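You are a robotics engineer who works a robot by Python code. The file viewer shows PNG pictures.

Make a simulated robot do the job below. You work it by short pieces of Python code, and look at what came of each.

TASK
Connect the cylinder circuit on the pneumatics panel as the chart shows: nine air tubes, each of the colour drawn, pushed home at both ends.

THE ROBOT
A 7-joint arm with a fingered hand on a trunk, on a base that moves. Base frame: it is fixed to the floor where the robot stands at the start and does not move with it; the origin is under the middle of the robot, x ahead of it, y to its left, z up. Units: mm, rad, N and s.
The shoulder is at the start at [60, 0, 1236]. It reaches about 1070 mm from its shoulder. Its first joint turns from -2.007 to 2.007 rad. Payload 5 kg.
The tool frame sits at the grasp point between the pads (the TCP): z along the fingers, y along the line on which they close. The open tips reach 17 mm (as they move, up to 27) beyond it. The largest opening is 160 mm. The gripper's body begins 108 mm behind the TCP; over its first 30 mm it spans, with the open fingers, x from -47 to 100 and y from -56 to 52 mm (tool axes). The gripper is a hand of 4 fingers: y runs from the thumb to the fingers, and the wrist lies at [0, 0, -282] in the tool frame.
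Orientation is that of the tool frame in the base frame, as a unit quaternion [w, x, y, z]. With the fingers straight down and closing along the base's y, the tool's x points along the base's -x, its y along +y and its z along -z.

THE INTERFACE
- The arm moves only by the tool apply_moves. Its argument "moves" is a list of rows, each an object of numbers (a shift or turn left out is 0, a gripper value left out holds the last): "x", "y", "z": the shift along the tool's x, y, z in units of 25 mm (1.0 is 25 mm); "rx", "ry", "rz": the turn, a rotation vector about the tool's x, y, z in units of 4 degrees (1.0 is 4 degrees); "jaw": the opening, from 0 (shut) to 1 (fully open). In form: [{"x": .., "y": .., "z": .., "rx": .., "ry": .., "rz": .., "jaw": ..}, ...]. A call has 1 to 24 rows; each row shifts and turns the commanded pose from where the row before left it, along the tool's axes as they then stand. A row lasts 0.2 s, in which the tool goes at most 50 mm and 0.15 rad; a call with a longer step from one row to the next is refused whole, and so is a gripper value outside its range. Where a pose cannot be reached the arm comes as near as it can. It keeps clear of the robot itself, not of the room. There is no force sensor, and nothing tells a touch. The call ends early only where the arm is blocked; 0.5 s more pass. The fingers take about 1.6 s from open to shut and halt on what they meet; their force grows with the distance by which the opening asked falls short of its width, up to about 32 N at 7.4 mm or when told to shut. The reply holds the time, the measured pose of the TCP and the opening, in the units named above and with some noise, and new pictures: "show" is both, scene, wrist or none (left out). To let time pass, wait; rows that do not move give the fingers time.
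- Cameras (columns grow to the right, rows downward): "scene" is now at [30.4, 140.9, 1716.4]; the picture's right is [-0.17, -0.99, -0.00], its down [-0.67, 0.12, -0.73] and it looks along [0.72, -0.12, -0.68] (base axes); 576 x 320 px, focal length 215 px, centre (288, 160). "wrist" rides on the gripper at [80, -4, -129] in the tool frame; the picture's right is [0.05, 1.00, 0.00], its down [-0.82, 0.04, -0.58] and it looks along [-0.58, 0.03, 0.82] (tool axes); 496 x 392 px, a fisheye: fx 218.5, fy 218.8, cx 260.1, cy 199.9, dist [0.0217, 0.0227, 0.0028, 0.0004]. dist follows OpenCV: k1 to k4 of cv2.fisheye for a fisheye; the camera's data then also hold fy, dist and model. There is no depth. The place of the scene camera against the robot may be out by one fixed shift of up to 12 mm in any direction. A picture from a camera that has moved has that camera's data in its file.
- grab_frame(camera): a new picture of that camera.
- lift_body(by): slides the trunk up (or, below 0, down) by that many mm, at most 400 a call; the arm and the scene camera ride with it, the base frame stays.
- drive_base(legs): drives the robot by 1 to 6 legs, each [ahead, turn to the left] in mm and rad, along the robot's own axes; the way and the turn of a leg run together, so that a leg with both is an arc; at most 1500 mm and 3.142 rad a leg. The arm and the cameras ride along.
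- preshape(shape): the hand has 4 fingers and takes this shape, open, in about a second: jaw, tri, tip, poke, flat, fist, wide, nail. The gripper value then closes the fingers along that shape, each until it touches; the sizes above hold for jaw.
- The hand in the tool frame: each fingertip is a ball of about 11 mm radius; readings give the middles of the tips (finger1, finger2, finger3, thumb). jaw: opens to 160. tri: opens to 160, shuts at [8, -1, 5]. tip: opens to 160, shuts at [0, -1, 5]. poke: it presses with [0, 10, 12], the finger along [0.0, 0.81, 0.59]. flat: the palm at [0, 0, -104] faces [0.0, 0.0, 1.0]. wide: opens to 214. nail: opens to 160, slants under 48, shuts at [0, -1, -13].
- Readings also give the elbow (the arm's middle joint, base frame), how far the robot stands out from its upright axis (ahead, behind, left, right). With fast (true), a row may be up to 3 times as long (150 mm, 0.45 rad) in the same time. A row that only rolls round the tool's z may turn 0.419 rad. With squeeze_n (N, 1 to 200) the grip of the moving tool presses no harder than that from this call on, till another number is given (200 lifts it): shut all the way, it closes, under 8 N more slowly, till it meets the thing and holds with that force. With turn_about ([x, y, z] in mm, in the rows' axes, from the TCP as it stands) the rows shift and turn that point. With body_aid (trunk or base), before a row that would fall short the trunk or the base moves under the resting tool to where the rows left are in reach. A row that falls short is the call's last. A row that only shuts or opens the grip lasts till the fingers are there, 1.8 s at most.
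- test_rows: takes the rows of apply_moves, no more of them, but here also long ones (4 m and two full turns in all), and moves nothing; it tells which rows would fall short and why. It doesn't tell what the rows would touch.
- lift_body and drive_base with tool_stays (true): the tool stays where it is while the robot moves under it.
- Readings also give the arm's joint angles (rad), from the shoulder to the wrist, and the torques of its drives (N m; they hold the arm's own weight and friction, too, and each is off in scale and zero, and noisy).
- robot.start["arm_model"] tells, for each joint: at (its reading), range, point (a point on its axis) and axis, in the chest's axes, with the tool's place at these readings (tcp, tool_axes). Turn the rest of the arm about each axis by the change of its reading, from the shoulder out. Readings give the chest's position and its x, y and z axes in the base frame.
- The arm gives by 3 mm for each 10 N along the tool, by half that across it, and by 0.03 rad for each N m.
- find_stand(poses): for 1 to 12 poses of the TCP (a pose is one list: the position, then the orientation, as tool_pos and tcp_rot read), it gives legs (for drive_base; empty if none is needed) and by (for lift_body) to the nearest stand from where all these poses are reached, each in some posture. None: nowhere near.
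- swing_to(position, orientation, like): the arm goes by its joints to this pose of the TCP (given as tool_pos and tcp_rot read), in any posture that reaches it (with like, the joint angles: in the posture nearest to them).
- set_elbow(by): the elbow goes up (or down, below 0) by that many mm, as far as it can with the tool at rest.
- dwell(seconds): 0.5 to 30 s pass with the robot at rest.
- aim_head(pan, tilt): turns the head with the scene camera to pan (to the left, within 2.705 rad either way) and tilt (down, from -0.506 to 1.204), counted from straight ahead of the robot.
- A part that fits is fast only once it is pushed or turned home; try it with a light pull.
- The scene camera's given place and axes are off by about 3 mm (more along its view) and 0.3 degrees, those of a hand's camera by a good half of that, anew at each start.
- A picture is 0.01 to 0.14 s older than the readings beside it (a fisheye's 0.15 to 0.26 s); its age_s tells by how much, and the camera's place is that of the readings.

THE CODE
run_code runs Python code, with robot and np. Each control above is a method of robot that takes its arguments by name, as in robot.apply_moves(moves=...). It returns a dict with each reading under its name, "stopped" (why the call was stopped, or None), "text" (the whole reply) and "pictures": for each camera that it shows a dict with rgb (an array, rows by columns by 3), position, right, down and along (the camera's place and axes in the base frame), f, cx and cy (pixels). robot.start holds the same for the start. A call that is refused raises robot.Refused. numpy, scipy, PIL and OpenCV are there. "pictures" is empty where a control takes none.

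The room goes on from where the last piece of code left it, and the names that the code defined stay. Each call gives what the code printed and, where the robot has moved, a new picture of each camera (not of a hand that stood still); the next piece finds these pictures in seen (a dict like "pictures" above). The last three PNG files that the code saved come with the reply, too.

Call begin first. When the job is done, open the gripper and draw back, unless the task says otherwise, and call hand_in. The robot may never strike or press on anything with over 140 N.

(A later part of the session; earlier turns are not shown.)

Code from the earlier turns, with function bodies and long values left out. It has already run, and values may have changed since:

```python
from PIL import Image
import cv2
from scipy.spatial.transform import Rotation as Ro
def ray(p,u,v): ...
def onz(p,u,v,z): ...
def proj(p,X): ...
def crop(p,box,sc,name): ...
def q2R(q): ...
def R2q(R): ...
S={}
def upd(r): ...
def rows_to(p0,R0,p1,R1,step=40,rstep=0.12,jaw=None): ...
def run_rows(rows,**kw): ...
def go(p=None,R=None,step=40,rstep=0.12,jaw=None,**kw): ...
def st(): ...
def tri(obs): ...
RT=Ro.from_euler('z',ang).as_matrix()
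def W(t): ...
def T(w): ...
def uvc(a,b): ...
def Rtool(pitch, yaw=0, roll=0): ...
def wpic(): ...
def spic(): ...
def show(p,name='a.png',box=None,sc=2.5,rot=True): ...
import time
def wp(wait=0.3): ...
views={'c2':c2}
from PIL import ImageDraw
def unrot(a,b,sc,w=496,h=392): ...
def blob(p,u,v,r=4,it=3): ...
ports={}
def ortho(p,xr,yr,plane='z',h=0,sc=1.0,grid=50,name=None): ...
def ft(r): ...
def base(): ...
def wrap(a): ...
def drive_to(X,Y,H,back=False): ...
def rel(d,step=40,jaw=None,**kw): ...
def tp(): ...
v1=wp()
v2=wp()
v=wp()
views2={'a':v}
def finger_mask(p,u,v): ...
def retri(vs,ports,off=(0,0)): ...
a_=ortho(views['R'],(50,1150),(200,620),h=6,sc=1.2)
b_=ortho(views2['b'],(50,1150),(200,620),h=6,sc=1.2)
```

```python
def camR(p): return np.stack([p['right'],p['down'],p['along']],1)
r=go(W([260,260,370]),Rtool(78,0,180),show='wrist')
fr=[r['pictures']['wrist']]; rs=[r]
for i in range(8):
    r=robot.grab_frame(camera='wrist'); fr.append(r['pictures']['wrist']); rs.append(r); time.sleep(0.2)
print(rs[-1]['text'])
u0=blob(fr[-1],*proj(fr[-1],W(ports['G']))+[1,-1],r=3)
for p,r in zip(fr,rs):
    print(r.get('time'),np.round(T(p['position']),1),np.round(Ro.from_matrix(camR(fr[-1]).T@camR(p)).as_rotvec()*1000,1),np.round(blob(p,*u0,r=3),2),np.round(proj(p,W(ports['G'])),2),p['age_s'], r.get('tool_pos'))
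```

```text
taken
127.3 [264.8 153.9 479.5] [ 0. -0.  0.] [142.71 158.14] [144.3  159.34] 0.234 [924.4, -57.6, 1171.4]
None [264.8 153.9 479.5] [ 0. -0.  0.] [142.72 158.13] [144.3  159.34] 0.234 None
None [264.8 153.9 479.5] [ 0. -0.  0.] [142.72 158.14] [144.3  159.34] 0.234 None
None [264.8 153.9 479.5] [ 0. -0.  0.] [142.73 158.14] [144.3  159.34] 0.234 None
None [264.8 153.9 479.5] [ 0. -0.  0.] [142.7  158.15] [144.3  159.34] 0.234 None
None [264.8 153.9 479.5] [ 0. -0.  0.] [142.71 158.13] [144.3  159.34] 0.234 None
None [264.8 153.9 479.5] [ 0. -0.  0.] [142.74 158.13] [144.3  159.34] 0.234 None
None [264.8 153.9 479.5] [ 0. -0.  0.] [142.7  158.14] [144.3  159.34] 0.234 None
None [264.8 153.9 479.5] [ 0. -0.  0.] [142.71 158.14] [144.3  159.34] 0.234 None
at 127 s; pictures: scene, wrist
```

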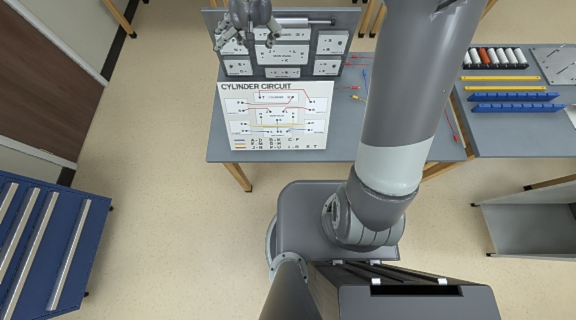

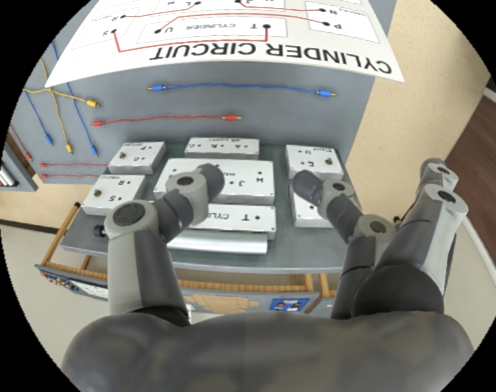

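```python
def wp(wait=0.5):
    upd(robot.dwell(seconds=wait)); return wpic()
for i in range(4):
    p=wp()
    print(S['r']['time'],np.round(T(p['position']),1),np.round(Ro.from_matrix(camR(fr[-1]).T@camR(p)).as_rotvec()*1000,1),np.round(blob(p,*u0,r=3),2),np.round(proj(p,W(ports['G'])),2),p['age_s'], tp(), np.round(Ro.from_matrix(Rtool(78,0,180).T@S['R']).as_rotvec()*1000,1), np.round(S['R'].T@(p['position']-S['p']),1))
views2={}
for nm,t,pit in [('d',[170,260,370],78),('c',[320,260,370],78),('b',[450,260,370],78),('a',[570,260,370],78)]:
    go(W(t),Rtool(pit,0,180),jaw=1.0); views2[nm]=wp(0.7); views2[nm]['tool']=(S['p'],S['R'])
ports2=retri(views2.values(),ports,(0,0))
```

```text
127.8 [264.3 155.6 479.7] [-0.6 -2.1  1. ] [144.98 158.89] [144.37 158.71] 0.209 [261.1 259.  371.4] [-3.1 -0.9  4.7] [  78.5   -3.2 -127.5]
128.3 [264.5 155.8 479.7] [-0.5 -2.3  1.2] [144.99 158.88] [144.44 158.69] 0.219 [261.2 259.2 371.3] [-3.1 -0.9  4.7] [  78.5   -3.2 -127.6]
128.8 [264.5 155.7 479.7] [-0.5 -2.3  1.2] [144.99 158.88] [144.44 158.73] 0.228 [261.2 259.1 371.3] [-3.1 -0.9  4.7] [  78.5   -3.2 -127.6]
129.3 [264.5 155.7 479.7] [-0.6 -2.3  1.2] [144.99 158.89] [144.44 158.71] 0.237 [261.2 259.1 371.4] [-3.1 -0.9  4.7] [  78.5   -3.2 -127.5]
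A [282.8 436.6  55.6] [ 0.  -4.   5.2] [[0.1, -0.4], [-0.2, 0.3], [0.1, 0.4], [-0.0, -0.2]]
B [338.1 437.   54.8] [-0.4 -4.1  5.3] [[0.1, -0.5], [-0.2, 0.3], [0.0, 0.4], [0.0, -0.2]]
C [393.1 436.6  55.7] [-1.1 -4.4  5.8] [[0.1, -0.5], [-0.1, 0.3], [-0.0, 0.3], [0.0, -0.1]]
D [157.6 436.5  63.9] [ 2.3 -6.1  7.8] [[-0.0, -0.4], [-0.0, 0.3], [0.3, 0.3], [-0.2, -0.2]]
E [157.  437.8 106.1] [ 2.  -4.9  5.4] [[0.1, -0.6], [-0.2, 0.2], [0.1, 0.3]]
F [518.4 436.6  63.5] [-2.9 -4.3  5.5] [[0.1, -0.5], [-0.2, 0.2], [-0.0, 0.5], [0.1, -0.3]]
G [518.2 436.5 107.8] [-3.2 -4.4  4.7] [[0.1, -0.4], [-0.2, 0.3], [-0.0, 0.4], [0.1, -0.3]]
H [249.6 437.3 147.2] [ 0.8 -5.7  6. ] [[0.1, -0.5], [-0.2, 0.3], [-0.0, 0.4], [0.1, -0.2]]
J [302.8 437.  179.6] [ 0.  -4.3  4.2] [[0.1, -0.6], [-0.2, 0.3], [0.1, 0.4]]
K [337.9 436.9 129.3] [-0.6 -4.1  4.5] [[0.1, -0.4], [-0.1, 0.3], [0.1, 0.4], [0.0, -0.3]]
L [372.9 437.1 179. ] [-1.3 -4.1  3.3] [[-0.0, 0.2], [0.0, 0.3], [0.0, -0.5]]
M [426. 437. 147.] [-2.  -2.   1.3] [[-0.0, 0.1], [0.0, 0.3], [0.0, -0.4]]
N [157.1 437.1 187.9] [ 2.3 -5.5  5.5] [[0.0, -0.3], [-0.0, 0.3]]
P [157.  437.6 232.5] [ 2.3 -5.   3.9] [[0.1, -0.6], [-0.2, 0.2], [0.1, 0.3]]
R [518.9 435.  189.4] [-2.4 -5.7  5.1] [[-0.7, -0.6], [1.4, 0.6], [-0.6, 0.5], [-0.1, -0.4]]
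S [518.4 436.7 233.4] [-3.  -4.4  3.5] [[0.1, -0.4], [-0.2, 0.8], [0.2, -0.3]]
T [252.5 436.8 260.6] [ 0.8 -6.2  4.8] [[0.0, -0.5], [-0.0, 0.5]]
U [423.  437.3 259.4] [-1.9 -1.8  0.8] [[0.0, 0.2], [-0.0, 0.4], [0.0, -0.5]]
at 137 s; pictures: scene, wrist
```

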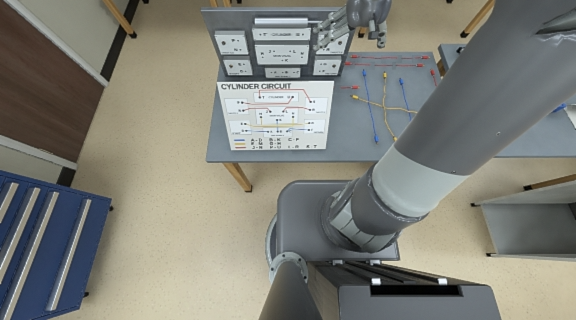

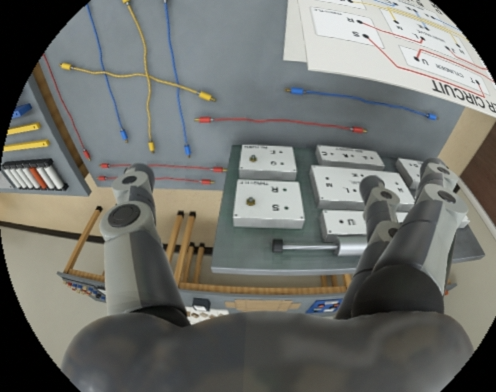

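```python
for nm,t,pit,yaw in [('e',[340,300,330],70,0),('f',[450,310,300],70,15),('g',[230,310,300],70,-15),('h',[340,320,220],72,0),('i',[340,200,400],62,0)]:
    if nm=='e': go(W([340,270,370]),Rtool(75,0,180))
    if nm=='i': go(W([340,300,400]),Rtool(70,0,180))
    go(W(t),Rtool(pit,yaw,180)); views2[nm]=wp(0.7); views2[nm]['tool']=(S['p'],S['R']); print(nm,tp(),T(S['r']['elbow']))
    if nm=='h': show(views2[nm],'a.png',sc=2)
    if nm=='g': go(W([300,310,310]),Rtool(72,0,180))
for k,p in views2.items():
    tp_,tR=p['tool']; print(k,np.round(tR.T@(p['position']-tp_),1),np.round(Ro.from_matrix(tR.T@camR(p)).as_rotvec(),4))
```

```text
go err [-0.376 -1.514 -3.2  ] 0.007
e [338.6 299.5 331.4] [524.604 -96.156 773.9  ]
f [450.8 311.5 300.2] [597.06  -99.351 765.3  ]
g [232.3 310.5 299.9] [446.425 -45.372 732.4  ]
h [338.8 320.  220.9] [515.428 -29.319 726.1  ]
i [340.6 200.4 399. ] [ 499.114 -248.789  822.   ]
d [  79.6   -5.6 -130.9] [-0.494 -0.466  1.465]
c [  79.7   -3.6 -129.4] [-0.49  -0.465  1.469]
b [  79.9   -3.1 -128.3] [-0.489 -0.467  1.468]
a [  79.3   -3.8 -129.1] [-0.491 -0.467  1.468]
e [  78.8   -3.4 -128.5] [-0.488 -0.469  1.466]
f [  79.7   -5.6 -128.8] [-0.492 -0.464  1.469]
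g [  81.    -1.6 -128.7] [-0.491 -0.465  1.468]
h [  79.8   -5.2 -126.9] [-0.491 -0.468  1.466]
i [  78.    -4.9 -129.9] [-0.491 -0.465  1.467]
at 150 s; pictures: scene, wrist, a.png
```

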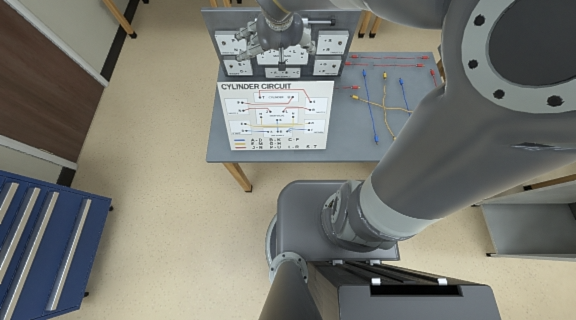

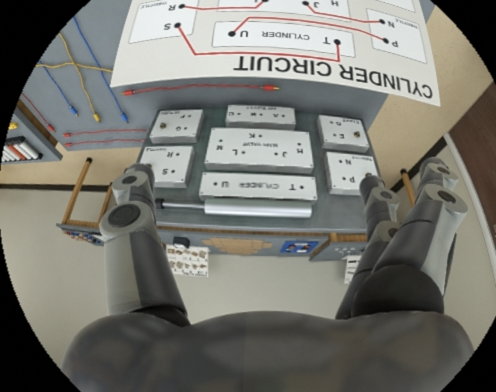

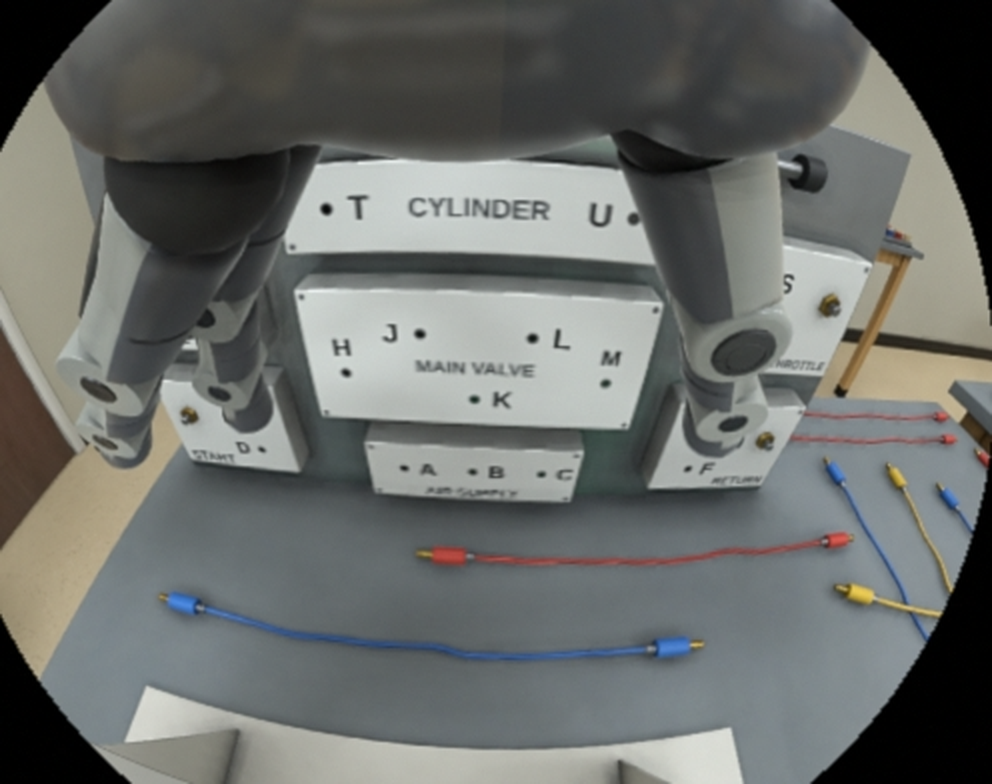

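```python
from scipy.optimize import least_squares
def port_obs(p,P,tol=2.5):
    out={}
    g=p['rgb'].astype(float).mean(2)
    for k in P:
        Xw=W(P[k]); uv=proj(p,Xw); dist=np.linalg.norm(Xw-p['position'])
        r=int(np.clip(round(218*5.0/dist)+0.5,3,8))
        if not(12<uv[0]<484 and 12<uv[1]<305) or np.hypot(uv[0]-260,uv[1]-200)>245: continue
        try: b=np.array(blob(p,*uv,r=r))
        except: continue
        if not np.all(np.isfinite(b)) or np.hypot(*(b-uv))>tol: continue
        a=np.linspace(0,2*np.pi,16,endpoint=False); rr=r+0.5
        ring=g[np.round(b[1]+rr*np.sin(a)).astype(int),np.round(b[0]+rr*np.cos(a)).astype(int)]
        if ring.min()<0.72*np.median(ring) or np.median(ring)<130: continue
        out[k]=b
    return out
OB={n:port_obs(p,ports2) for n,p in views2.items()}
print({n:''.join(o) for n,o in OB.items()})
keys=sorted(ports2); vn=list(views2)
def adj(p,dp,dr):
    q=dict(p); C=camR(p); q['position']=p['position']+C@dp; C=C@Ro.from_rotvec(dr).as_matrix()
    q['right'],q['down'],q['along']=C.T; return q
def unpack(x):
    he=x[:6]; y0,sl=x[6:8]; xz=x[8:8+2*len(keys)].reshape(-1,2); vv=x[8+2*len(keys):].reshape(-1,6)
    P={k:np.array([a,y0+sl*(a-338),b]) for k,(a,b) in zip(keys,xz)}
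    return he,P,vv
def res(x):
    he,P,vv=unpack(x); R=[he[:3]/1.7,he[3:]/0.003]
    for n,v in zip(vn,vv):
        q=adj(views2[n],he[:3]+v[:3],he[3:]+v[3:])
        ks=list(OB[n]); R.append((proj(q,[W(P[k]) for k in ks])-np.array([OB[n][k] for k in ks])).ravel()/0.12)
        R+= [v[:3]/0.8,v[3:]/0.002]
    return np.concatenate(R)
x0=np.concatenate([np.zeros(6),[437,0],np.array([ports2[k][[0,2]] for k in keys]).ravel(),np.zeros(6*len(vn))])
sol=least_squares(res,x0,x_scale='jac',loss='soft_l1'); he,P,vv=unpack(sol.x)
print('he',he[:3],he[3:]*1000,'y0,slope',sol.x[6:8],'rms',np.sqrt(np.mean(sol.fun**2)))
for k in keys: print(k,np.round(P[k],1),end='; ')
print(); print(np.round(vv*[1,1,1,1000,1000,1000],1))
```

```text
{'d': 'ABCDEFGHJKNPRST', 'c': 'ABCDEFGHJKLMNPTU', 'b': 'ABCDEFGHJKLMPRSU', 'a': 'ABCFGHLMRSU', 'e': 'ABCDEFGHJKLMTU', 'f': 'ABCDFGHJKLMRSTU', 'g': 'ABCDEFHJKLMNPT', 'h': 'ABCDFHJKLMT', 'i': 'ABCDEFGHJKLMNPRSTU'}
he [ 0.447  0.554 -0.011] [-0.94   0.736 -0.611] y0,slope [439.022  -0.   ] rms 0.34787746867615543
A [281.5 439.   54.2]; B [337.  439.   54.2]; C [392.3 439.   54.5]; D [155.6 439.   62.1]; E [155.6 439.  106.6]; F [518.  439.   62.7]; G [517.9 439.  107. ]; H [248.3 439.  147. ]; J [301.6 439.  179.4]; K [336.9 439.  128.9]; L [372.1 439.  179.4]; M [425.4 439.  147.3]; N [155.5 439.  187.4]; P [155.4 439.  232.8]; R [517.9 439.  187.5]; S [517.9 439.  232.9]; T [251.2 439.  260.1]; U [422.4 439.  260.1]; 
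[[ 0.5 -0.2  0.3  1.3  1.1  0.1]
 [-0.   0.8  0.  -0.4  0.1 -0.5]
 [-0.6  1.  -0.2 -1.1  1.  -0.9]
 [-0.1 -0.3  0.1 -0.5 -0.7 -0.1]
 [-0.4 -0.4  0.1  1.  -0.1  1.6]
 [ 0.4 -0.1 -0.1  0.4 -0.9 -0.9]
 [-0.5  0.4  0.1 -1.7 -0.6 -0.2]
 [ 0.4 -0.  -0.5  0.7  0.4  0.3]
 [ 0.4 -0.6  0.2 -0.2  0.2  0.6]]
at 150 s; pictures: none, as the robot has not moved
```

```python
ports=P
CP=np.array([79.8,-4,-129.]); CR=Ro.from_rotvec([-0.4908,-0.4662,1.467]).as_matrix()
def toolcam(p):
    q=dict(p); q['position']=CP; q['right'],q['down'],q['along']=CR.T; return q
tc=toolcam(v2)
def onx(u,v,x):
    o,d=ray(tc,u,v); return o+d*(x-o[0])/d[0]
for n,(a_,b_),x in [('thPIP',(917,445),13),('thDIP',(775,526),12),('f2PIP',(292,409),12),('f2DIP',(392,512),11),('f1PIP',(122,485),42),('f1DIP',(128,550),41),('f1base',(245,250),42),('thbase',(850,190),13)]:
    print(n,np.round(onx(*unrot(a_,b_,2.5),x)))
print(proj(tc,[[0,34.7,6.1],[0,-37.6,3.6],[30,124,-14.4]]))
# chart & panel corners
h_=views2['h']; i_=views2['i']
print('chart base',T(onz(h_,*unrot(146,686,2),803)),T(onz(h_,*unrot(730,728,2),803)))
print('chart top R',T(tri([(i_,112,84),(views2['a'],307,73)])[0]), 'L',T(tri([(i_,440,105),(p,405,82)])[0]) if 0 else '')
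ortho(views2['h'],(30,650),(0,360),plane='y',h=439,sc=2,name='a.png')
ortho(views2['a'],(330,700),(0,360),plane='y',h=467,sc=2,name='b.png')
```

```text
thPIP [ 13. -69. -51.]
thDIP [ 12. -47. -16.]
f2PIP [ 12.  61. -53.]
f2DIP [ 11.  51. -13.]
f1PIP [ 42.  80. -68.]
f1DIP [ 41. 107. -37.]
f1base [  42.   28. -108.]
thbase [  13.  -35. -102.]
[[307.258 184.485]
 [207.494 181.885]
 [434.115 171.882]]
chart base [109.419 237.914   3.   ] [525.853 242.388   3.   ]
chart top R [528.045 204.683 258.767] L
at 150 s; pictures: a.png, b.png
```

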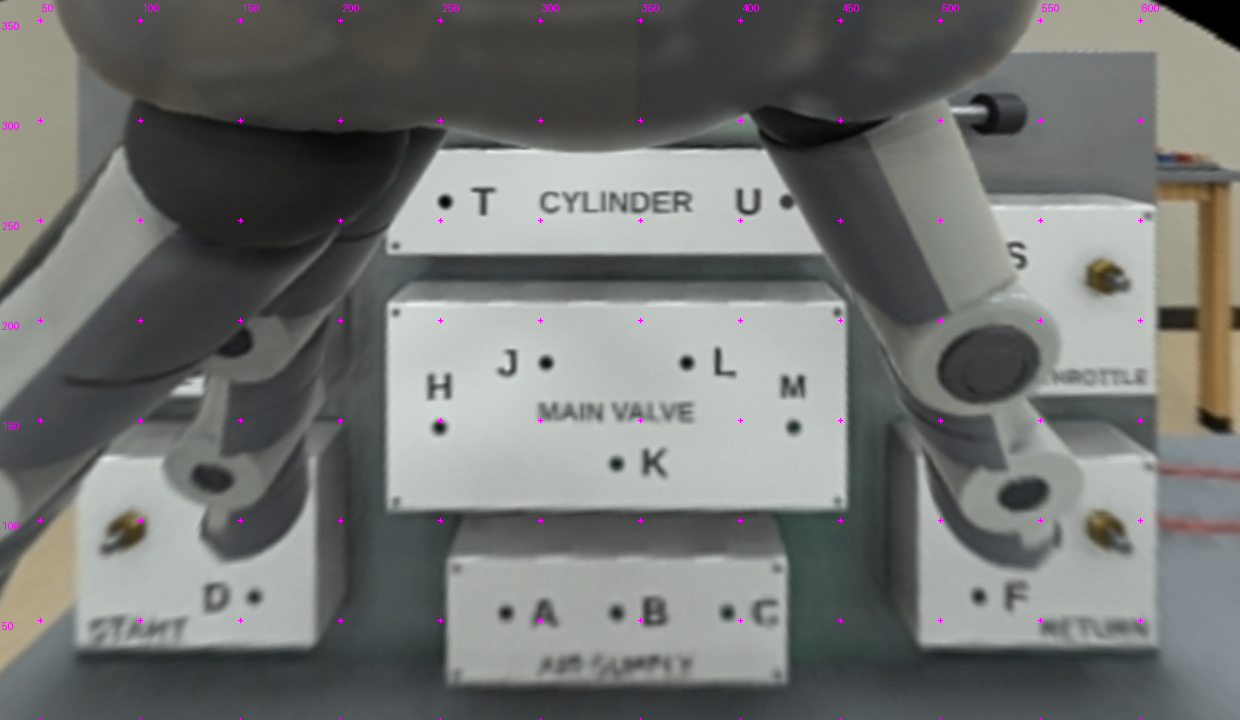

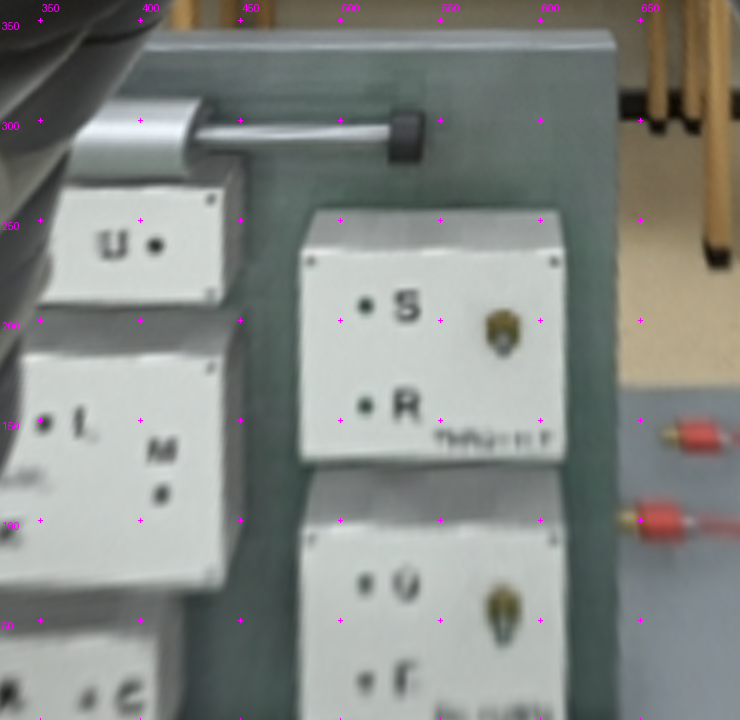

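```python
def zoomgrid(items,name,half=14,sc=9):
    tiles=[]
    for p,uv in items:
        u,v=int(round(uv[0])),int(round(uv[1]))
        im=Image.fromarray(p['rgb']).crop((u-half,v-half,u+half+1,v+half+1)).resize(((2*half+1)*sc,)*2,Image.BICUBIC)
        d=ImageDraw.Draw(im); x=(uv[0]-u+half+0.5)*sc; y=(uv[1]-v+half+0.5)*sc
        d.ellipse([x-3,y-3,x+3,y+3],outline=(255,0,255)); d.text((2,2),f'{uv[0]:.1f},{uv[1]:.1f}',fill=(255,0,255)); tiles.append(np.array(im))
    n=5
    while len(tiles)%n: tiles.append(np.zeros_like(tiles[0]))
    Image.fromarray(np.vstack([np.hstack(tiles[i:i+n]) for i in range(0,len(tiles),n)])).save(name)
it=[]
for X in ([528,200,265],[110,197,265]):
    for n in 'abcdi': it.append((views2[n],proj(views2[n],W(X))))
zoomgrid(it,'a.png')
show(views['RR'],'b.png',box=(330,0,496,140),sc=6)
```

```text
at 150 s; pictures: a.png, b.png
```

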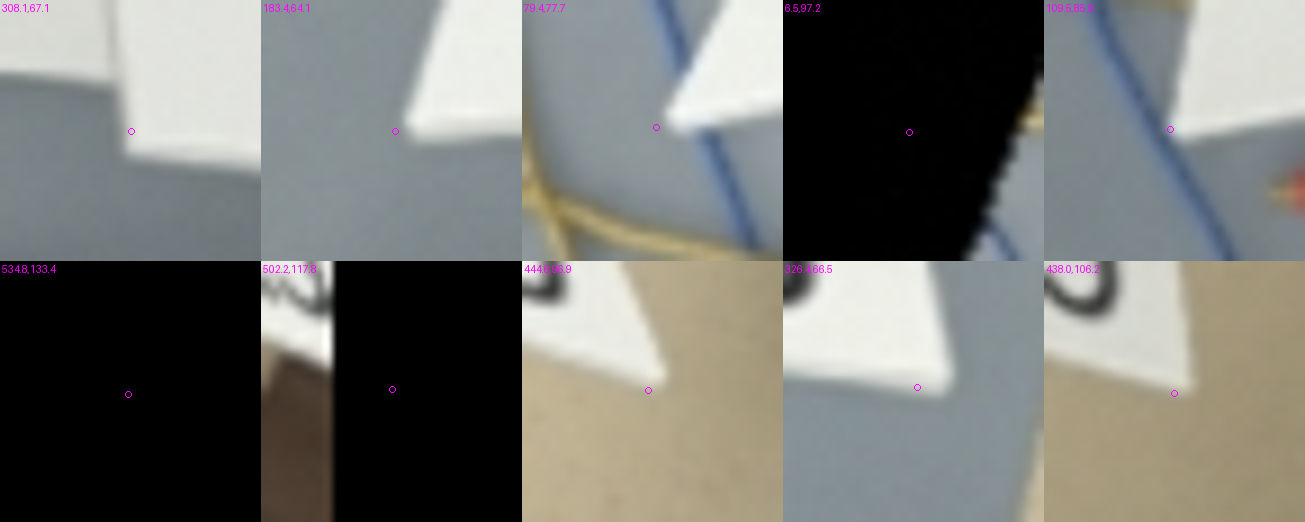

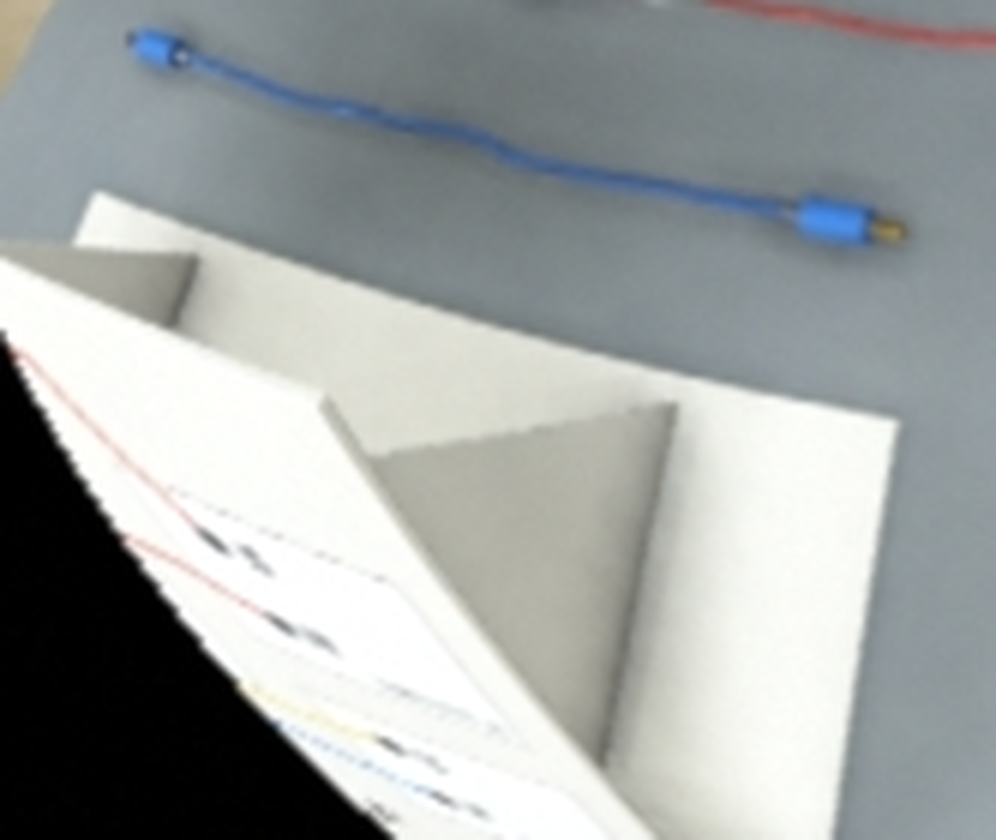

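```python
def caps(a,b,ra,rb,n=4):
    a=np.array(a,float);b=np.array(b,float)
    return [(*(a+(b-a)*t),ra+(rb-ra)*t) for t in np.linspace(0,1,n)]
def hand_spheres(w=30,drift=False):
    L=[];N=[]
    def add(n,l): L.extend(l); N.extend([n]*len(l))
    h=w/2
    f=min(h,80)/80
    add('f2tip',[(0,10+h,6,11)]); add('thtip',[(0,-13-h,4,11)])
    add('f2',caps((0,27+h+0*f,-13),(0,50+0.42*h,-53),12.5,14)+caps((0,50+0.42*h,-53),(0,28,-108),14,17))
    add('th',caps((0,-23-h,-16),(0,-58-0.45*h,-51),13,15)+caps((0,-58-0.45*h,-51),(0,-35,-102),15,17))
    for x,n in((30,'f1'),(-30,'f3')):
        if drift in(False,'both'):
            add(n,caps((x,124,-15),(x,107,-37),11,12.5,2)+caps((x,107,-37),(x,80,-68),12.5,14,3)+caps((x,80,-68),(x,28,-108),14,17))
        if drift in(True,'both'):
            add(n+'d',caps((x,95,5),(x,88,-22),11,12.5,2)+caps((x,88,-22),(x,72,-60),12.5,14,3)+caps((x,72,-60),(x,28,-108),14,17))
    add('palm',[(x,y,z,25) for x in(-25,0,25) for y in(-32,0,32) for z in(-128,-150)])
    add('cam',[(x,y,z,16) for x in(60,85) for y in(-14,6) for z in(-124,-140)])
    add('wrist',caps((0,0,-175),(0,0,-282),45,47,5))
    return np.array(L),np.array(N)
BOX={'start':(68,188,439,470,37,132),'thrL':(68,188,439,470,162,258),'ret':(487,608,439,470,37,132),'thrR':(487,608,439,470,162,258),
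 'air':(253,423,439,470,18,82),'main':(222,453,439,470,104,210),'cyl':(222,453,439,470,233,286),'cylb':(238,545,439,470,286,320),'back':(37,638,468,487,0,346),
 'footL':(50,110,487,610,0,32),'footR':(560,625,487,610,0,32),'cbase':(106,529,50,243,0,4),'table':(-10,1900,0,630,-40,0),
 'k1':(83,101,424,440,88,106),'k2':(83,101,424,440,213,231),'k3':(573,591,424,440,88,106),'k4':(573,591,424,440,213,231),'next':(1190,2400,0,630,0,60)}
def sdbox(P,b):
    lo=np.array(b[0::2],float);hi=np.array(b[1::2],float); q=np.maximum(lo-P,P-hi)
    return np.linalg.norm(np.maximum(q,0),axis=-1)+np.minimum(q.max(-1),0)
cth=np.arctan2(201-52,262)
def env_sd(P):
    out={k:sdbox(P,b) for k,b in BOX.items()}
    Q=P-[0,52,0]; Qc=np.stack([Q[:,0],Q[:,1]*np.cos(cth)-Q[:,2]*np.sin(cth),Q[:,1]*np.sin(cth)+Q[:,2]*np.cos(cth)],1)
    out['chart']=sdbox(Qc,(105,529,-4,2,0,303))
    for x in(192,445):
        n=np.array([210,232-172.]);n/=np.linalg.norm(n)
        d2=np.maximum((P[:,1]-232)*n[0]+P[:,2]*n[1],-Qc[:,1]); d1=np.abs(P[:,0]-x)-4
        out['strut%d'%x]=np.hypot(np.maximum(d1,0),np.maximum(d2,0))+np.minimum(np.maximum(d1,d2),0)
    return out
EXTRA={}
def clear(t,R,w=30,drift=False,n=4,fore=True,skip=()):
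    L,N=hand_spheres(w,drift); Rt=RT.T@R; Pp=L[:,:3]@Rt.T+t; rad=L[:,3]
    if fore:
        wr=t+Rt@[0,0,-282.]; el=elbow_est(wr)
        Pp=np.vstack([Pp,[wr+(el-wr)*s for s in(0.15,0.3,0.45,0.6)]]); rad=np.r_[rad,48,50,54,58]; N=np.r_[N,['fore']*4]
    E=env_sd(Pp)
    for k,(pts,r_) in EXTRA.items(): E[k]=np.linalg.norm(Pp[:,None]-pts[None],axis=2).min(1)-r_
    res=[]
    for k,d in E.items():
        d=d-rad
        for nm in set(N):
            if (nm,k) in skip or k in skip: continue
            res.append((round(float(d[N==nm].min()),1),str(nm),k))
    res.sort(); return res[:n]
def shoulder():
    r=S['r']; return T(np.array(r['chest position'])+60*np.array(r['chest axes'][0]))
def elbow_est(wr):
    sh=shoulder(); d=np.linalg.norm(wr-sh); u=(wr-sh)/d; hh=np.sqrt(max(392**2-(d/2)**2,0))
    e=T(S['r']['elbow'])-sh; e=e-u*(e@u); e/=np.linalg.norm(e)
    return sh+u*d/2+e*hh
def pathclear(t1,R1,w=30,drift=False,t0=None,R0=None,skip=()):
    t0=T(S['p']) if t0 is None else np.array(t0,float); R0=S['R'] if R0 is None else R0; t1=np.array(t1,float)
    rv=Ro.from_matrix(R0.T@R1).as_rotvec(); n=int(max(np.linalg.norm(t1-t0)/12,np.linalg.norm(rv)/0.05))+1
    return min((clear(t0+(t1-t0)*s,R0@Ro.from_rotvec(rv*s).as_matrix(),w,drift,1,skip=skip)[0]+(round(s,2),) for s in np.linspace(0,1,n+1)[1:]))
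def mv(t,R=None,margin=8,jaw=None,drift=None,skip=(),**kw):
    R=S['R'] if R is None else R
    w=max(S['r']['width'],0 if jaw is None else jaw*160)
    if drift is None: drift=S.get('drift',False)
    c=pathclear(t,R,w,drift,skip=skip)
    if c[0]<margin: raise RuntimeError(f'path not clear {c}')
    wr=np.array(t)+RT.T@R@[0,0,-282.]
    if np.linalg.norm(wr-shoulder())>775: raise RuntimeError(f'far {np.linalg.norm(wr-shoulder())}')
    r=go(W(t),R,jaw=jaw,**kw)
    if r.get('stopped'): raise RuntimeError('stopped')
    return r
print(clear(np.array([762,470,110.]),Rtool(55,0,180),48), shoulder())
for k,pp in (('B',60),('D',60),('F',60),('K',55),('S',55)):
    print(k,clear(ports[k]+[0,-23,4],Rtool(pp,0,180),13), clear(ports[k]+[0,-48,4],Rtool(pp,0,180),13,n=2))
```

```text
[(-11.0, 'f3', 'back'), (19.1, 'f1', 'ret'), (20.2, 'f1', 'back'), (23.8, 'f3', 'ret')] [ 516.511 -286.781  435.512]
B [(3.0, 'f3', 'main'), (9.0, 'f2tip', 'air'), (10.0, 'thtip', 'air'), (14.4, 'f3', 'start')] [(14.4, 'wrist', 'chart'), (24.6, 'f3', 'main')]
D [(9.0, 'f2tip', 'start'), (10.0, 'thtip', 'start'), (10.7, 'f3', 'start'), (12.7, 'f2', 'k1')] [(18.3, 'wrist', 'chart'), (31.0, 'f3', 'k1')]
F [(-0.7, 'f3', 'main'), (2.5, 'f3', 'air'), (9.0, 'f2tip', 'ret'), (10.0, 'thtip', 'ret')] [(18.5, 'wrist', 'chart'), (19.9, 'f3', 'main')]
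K [(0.5, 'f3', 'main'), (8.5, 'f2tip', 'main'), (9.7, 'thtip', 'main'), (14.8, 'f3', 'thrL')] [(22.3, 'f3', 'main'), (29.5, 'f3', 'thrL')]
S [(-4.0, 'f3', 'cyl'), (7.2, 'f3', 'cylb'), (8.5, 'f2tip', 'thrR'), (9.7, 'thtip', 'thrR')] [(21.0, 'f3', 'cyl'), (26.5, 'f3', 'cylb')]
at 150 s; pictures: none, as the robot has not moved
```

```python
def colmask(rgb,c):
    a=rgb.astype(np.float32); R_,G_,B_=a[...,0],a[...,1],a[...,2]; s=a.sum(-1)+30
    if c=='b': return (B_-R_)/s/0.14
    if c=='r': return (R_-np.maximum(G_,B_))/s/0.15
    if c=='y': return (np.minimum(R_,G_)-B_)/s/0.12*(a[...,0]>125)
def find_plug(p,xy,c,h=6.5,rad=45,name=None):
    sc=4; xr=(xy[0]-rad,xy[0]+rad); yr=(xy[1]-rad,xy[1]+rad)
    im=np.array(ortho(p,xr,yr,h=h,sc=sc,grid=0)); m=(colmask(im,c)>1).astype(np.uint8)
    k=cv2.getStructuringElement(cv2.MORPH_ELLIPSE,(33,33)); mo=cv2.morphologyEx(cv2.morphologyEx(m,cv2.MORPH_CLOSE,np.ones((5,5),np.uint8)),cv2.MORPH_OPEN,k)
    n,lab,stt,cen=cv2.connectedComponentsWithStats(mo)
    if n<2: return None
    i=1+np.argmin(np.linalg.norm(cen[1:]-rad*sc,axis=1)); yy,xx=np.nonzero(lab==i)
    Pq=np.stack([xr[0]+xx/sc,yr[1]-yy/sc],1); c0=Pq.mean(0); w_,V=np.linalg.eigh(np.cov((Pq-c0).T)); ax=V[:,1]
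    s_=(Pq-c0)@ax; t_=(Pq-c0)@[-ax[1],ax[0]]
    return dict(c=c0,ang=np.degrees(np.arctan2(ax[1],ax[0])),L=np.ptp(s_),D=np.ptp(t_))
for nm,xy,c in [('b3R',(495,308),'b'),('b3L',(110,310),'b'),('r1L',(320,388),'r'),('r1R',(703,388),'r'),('y1',(695,327),'y'),('b1',(759,478),'b'),('b2',(940,425),'b')]:
    ob=[];ds=[]
    for n in 'abcdefgh':
        p=views2[n]; uv=proj(p,W([*xy,6]))
        if not(15<uv[0]<480 and 10<uv[1]<300): continue
        f=find_plug(p,xy,c)
        if f and np.linalg.norm(f['c']-xy)<7 and f['L']>22: ob.append((p,*proj(p,W([*f['c'],6.5])))); ds.append((n,round(f['L'],1),round(f['D'],1)))
    if len(ob)>1:
        X,e=tri(ob); print(nm,np.round(T(X),1),ds,np.abs(e).max())
ortho(views2['h'],(285,365),(368,408),h=6.5,sc=14,grid=10,name='a.png')
```

```text
b3R [491.3 307.6   6.6] [('a', np.float64(28.7), np.float64(17.3)), ('b', np.float64(26.8), np.float64(16.9)), ('c', np.float64(27.7), np.float64(17.0)), ('d', np.float64(30.3), np.float64(17.5)), ('e', np.float64(28.9), np.float64(17.1)), ('f', np.float64(27.4), np.float64(16.8)), ('g', np.float64(30.2), np.float64(17.0)), ('h', np.float64(29.7), np.float64(16.8))] 0.6
b3L [111.7 310.1   6.1] [('a', np.float64(34.4), np.float64(18.1)), ('b', np.float64(32.3), np.float64(18.3)), ('c', np.float64(29.6), np.float64(17.6)), ('d', np.float64(27.8), np.float64(17.5)), ('e', np.float64(30.8), np.float64(17.8)), ('f', np.float64(32.7), np.float64(17.3)), ('g', np.float64(28.7), np.float64(16.9)), ('h', np.float64(32.1), np.float64(17.5))] 0.6
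r1L [321.5 388.3   5.9] [('a', np.float64(29.1), np.float64(16.3)), ('b', np.float64(27.4), np.float64(16.3)), ('c', np.float64(26.5), np.float64(15.8)), ('d', np.float64(28.8), np.float64(16.1)), ('e', np.float64(26.8), np.float64(16.0)), ('f', np.float64(29.5), np.float64(16.4)), ('g', np.float64(28.2), np.float64(16.3)), ('h', np.float64(27.6), np.float64(16.6))] 0.6
r1R [701.6 388.1   6.1] [('a', np.float64(27.2), np.float64(15.1)), ('b', np.float64(29.1), np.float64(15.5)), ('c', np.float64(30.9), np.float64(15.1)), ('d', np.float64(31.0), np.float64(14.9)), ('e', np.float64(31.1), np.float64(16.2)), ('f', np.float64(29.4), np.float64(16.1)), ('g', np.float64(31.3), np.float64(15.1)), ('h', np.float64(32.8), np.float64(16.2))] 0.6
y1 [694.9 327.    6.4] [('a', np.float64(29.1), np.float64(16.2)), ('b', np.float64(29.2), np.float64(16.9)), ('c', np.float64(28.6), np.float64(17.3)), ('d', np.float64(29.4), np.float64(18.3)), ('e', np.float64(28.3), np.float64(16.7)), ('f', np.float64(28.1), np.float64(16.5)), ('g', np.float64(29.4), np.float64(17.9)), ('h', np.float64(29.8), np.float64(18.7))] 0.7
b1 [759.5 478.2   4.5] [('a', np.float64(32.5), np.float64(18.1)), ('b', np.float64(33.2), np.float64(20.6)), ('c', np.float64(34.6), np.float64(23.2)), ('d', np.float64(35.9), np.float64(26.1)), ('e', np.float64(35.7), np.float64(24.1)), ('f', np.float64(34.1), np.float64(21.0)), ('h', np.float64(38.8), np.float64(26.3))] 0.6
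b2 [941.6 422.8   4.1] [('a', np.float64(32.1), np.float64(21.8)), ('b', np.float64(32.7), np.float64(25.2)), ('c', np.float64(34.0), np.float64(27.1)), ('d', np.float64(34.6), np.float64(28.9)), ('e', np.float64(35.4), np.float64(29.4)), ('f', np.float64(35.0), np.float64(28.9)), ('h', np.float64(39.8), np.float64(29.3))] 0.5
at 150 s; pictures: a.png
```

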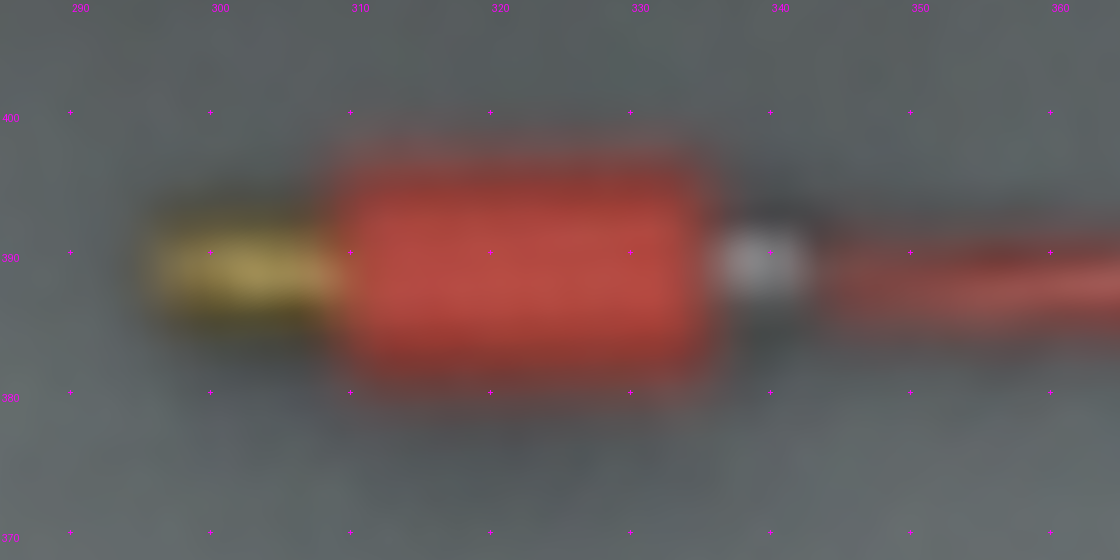

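```python
def unit(a): a=np.radians(a); return np.array([np.cos(a),np.sin(a),0.])
def grasp_pose(c,psi,pit=60,back=6,bank=0,z=None,roll=180):
    # c sleeve centre, psi pointing direction (deg from +X)
    a=unit(psi); R=Rtool(pit,psi-90,roll)
    R=Ro.from_rotvec(RT@a*np.radians(bank)).as_matrix()@R
    Rt=RT.T@R
    t=np.array([c[0],c[1],0.])-a*back-Rt@[0,-0.3,5.0]
    low=min((Rt@[0,18,6.])[2]-11,(Rt@[0,-20,4.])[2]-13)
    t[2]=-low if z is None else z
    return t,R
def look_plug(xy,c,psi,name='a.png'):
    p=wp(); f=find_plug(p,xy,c)
    a=f['ang']; a=a+180*round((psi-a)/180); f['ang']=a
    im=ortho(p,(f['c'][0]-50,f['c'][0]+50),(f['c'][1]-50,f['c'][1]+50),h=6.5,sc=6,grid=10); d=ImageDraw.Draw(im)
    e=unit(a)[:2]*[1,-1]*6*45; d.line([300-e[0],300-e[1],300+e[0],300+e[1]],fill=(0,255,0)); d.ellipse([296,296,304,304],outline=(0,255,0))
    w_=Image.fromarray(p['rgb']).rotate(180).resize((759,600),Image.LANCZOS)
    Image.fromarray(np.hstack([np.array(im),np.array(w_)])).save(name)
    print('plug',np.round(f['c'],1),round(a,1),round(f['L'],1),round(f['D'],1)); return f
mv([700,220,400],Rtool(62,0,180),jaw=32/160)
t,R=grasp_pose([941.6,422.8],91)
mv(t+[0,20,110],R); st()
f=look_plug([941.6,422.8],'b',90)
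```

```text
go err [-2.471  1.917  2.4  ] 0.005
time 155.9 | tool_pos [1541.6, 281.7, 925.9] | tcp_rot [-0.157, 0.768, -0.587, -0.203] | width 31.6 | joint angles [0.693, 1.162, 0.127, 0.99, 0.173, 0.709, -2.691] | elbow [1460.3, -186.7, 1354.3] | robot x, y, heading [1322.7, -581.2, 1.812] | stands out [815.0, 302.0, 345.0, 506.0] | trunk travel left (down, up) [-844.0, 146.0] | 
plug [939.3 424.1] 92.1 30.0 15.0
at 156 s; pictures: scene, wrist, a.png
```

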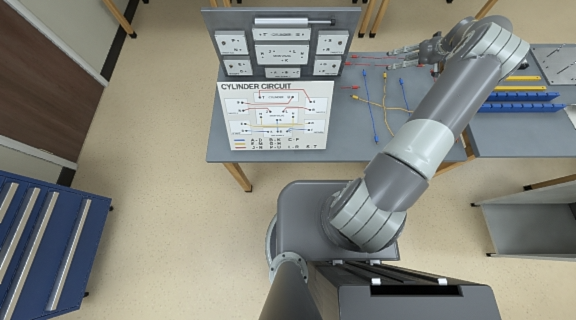

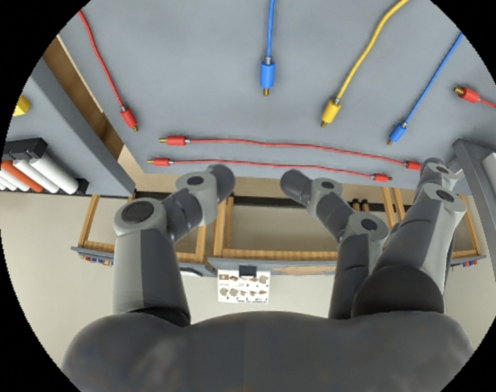

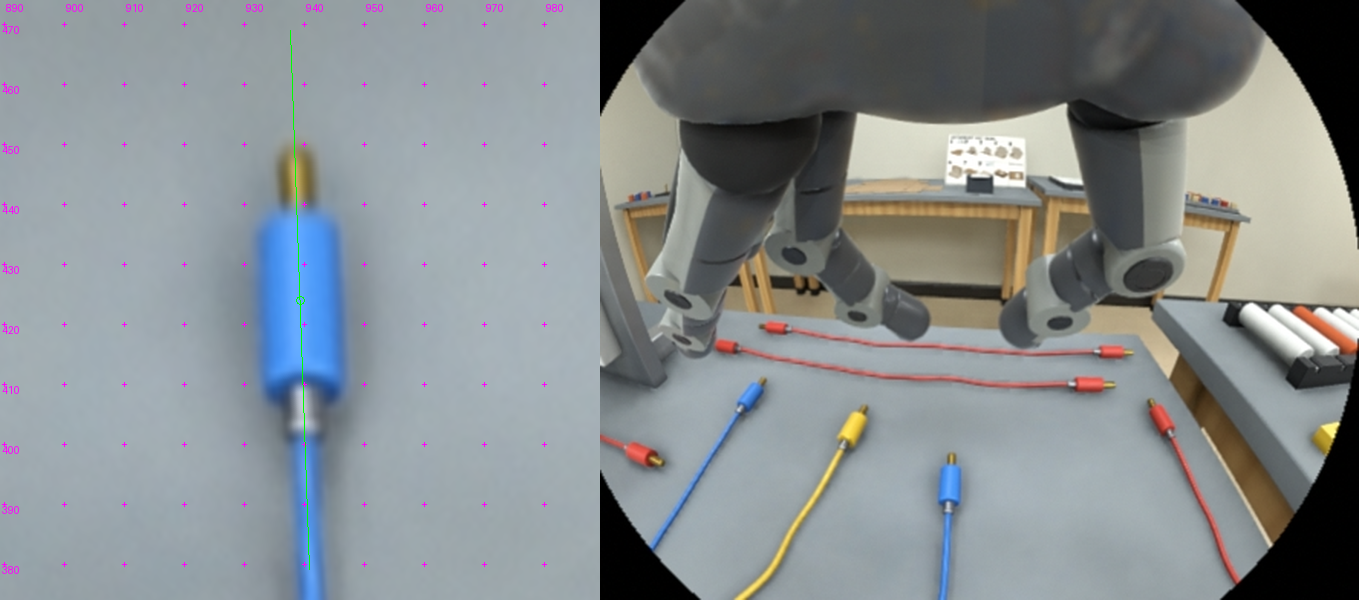

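```python
def campose(p):
    R=camR(p)@CR.T; U,_,Vt=np.linalg.svd(R); R=U@Vt
    return T(p['position']-R@CP),R
t,R=grasp_pose(f['c'],f['ang']); print(t)
mv(t+[0,0,14],R,skip=('table',),step=25)
f2=look_plug(f['c'],'b',90); p=wpic(); print(tp(),campose(p)[0]); st()
```

```text
[939.267 415.577  16.464]
plug [939.2 430.8] 91.9 34.4 14.4
[940.  413.4  31.4] [938.226 414.931  31.733]
time 158.8 | tool_pos [1543.8, 259.8, 831.4] | tcp_rot [-0.156, 0.773, -0.58, -0.207] | width 31.6 | joint angles [0.754, 1.299, 0.211, 1.009, 0.197, 0.552, -2.758] | elbow [1484.9, -183.6, 1300.8] | robot x, y, heading [1322.7, -581.2, 1.812] | stands out [793.0, 302.0, 345.0, 503.0] | trunk travel left (down, up) [-844.0, 146.0] |
at 159 s; pictures: scene, wrist, a.png
```

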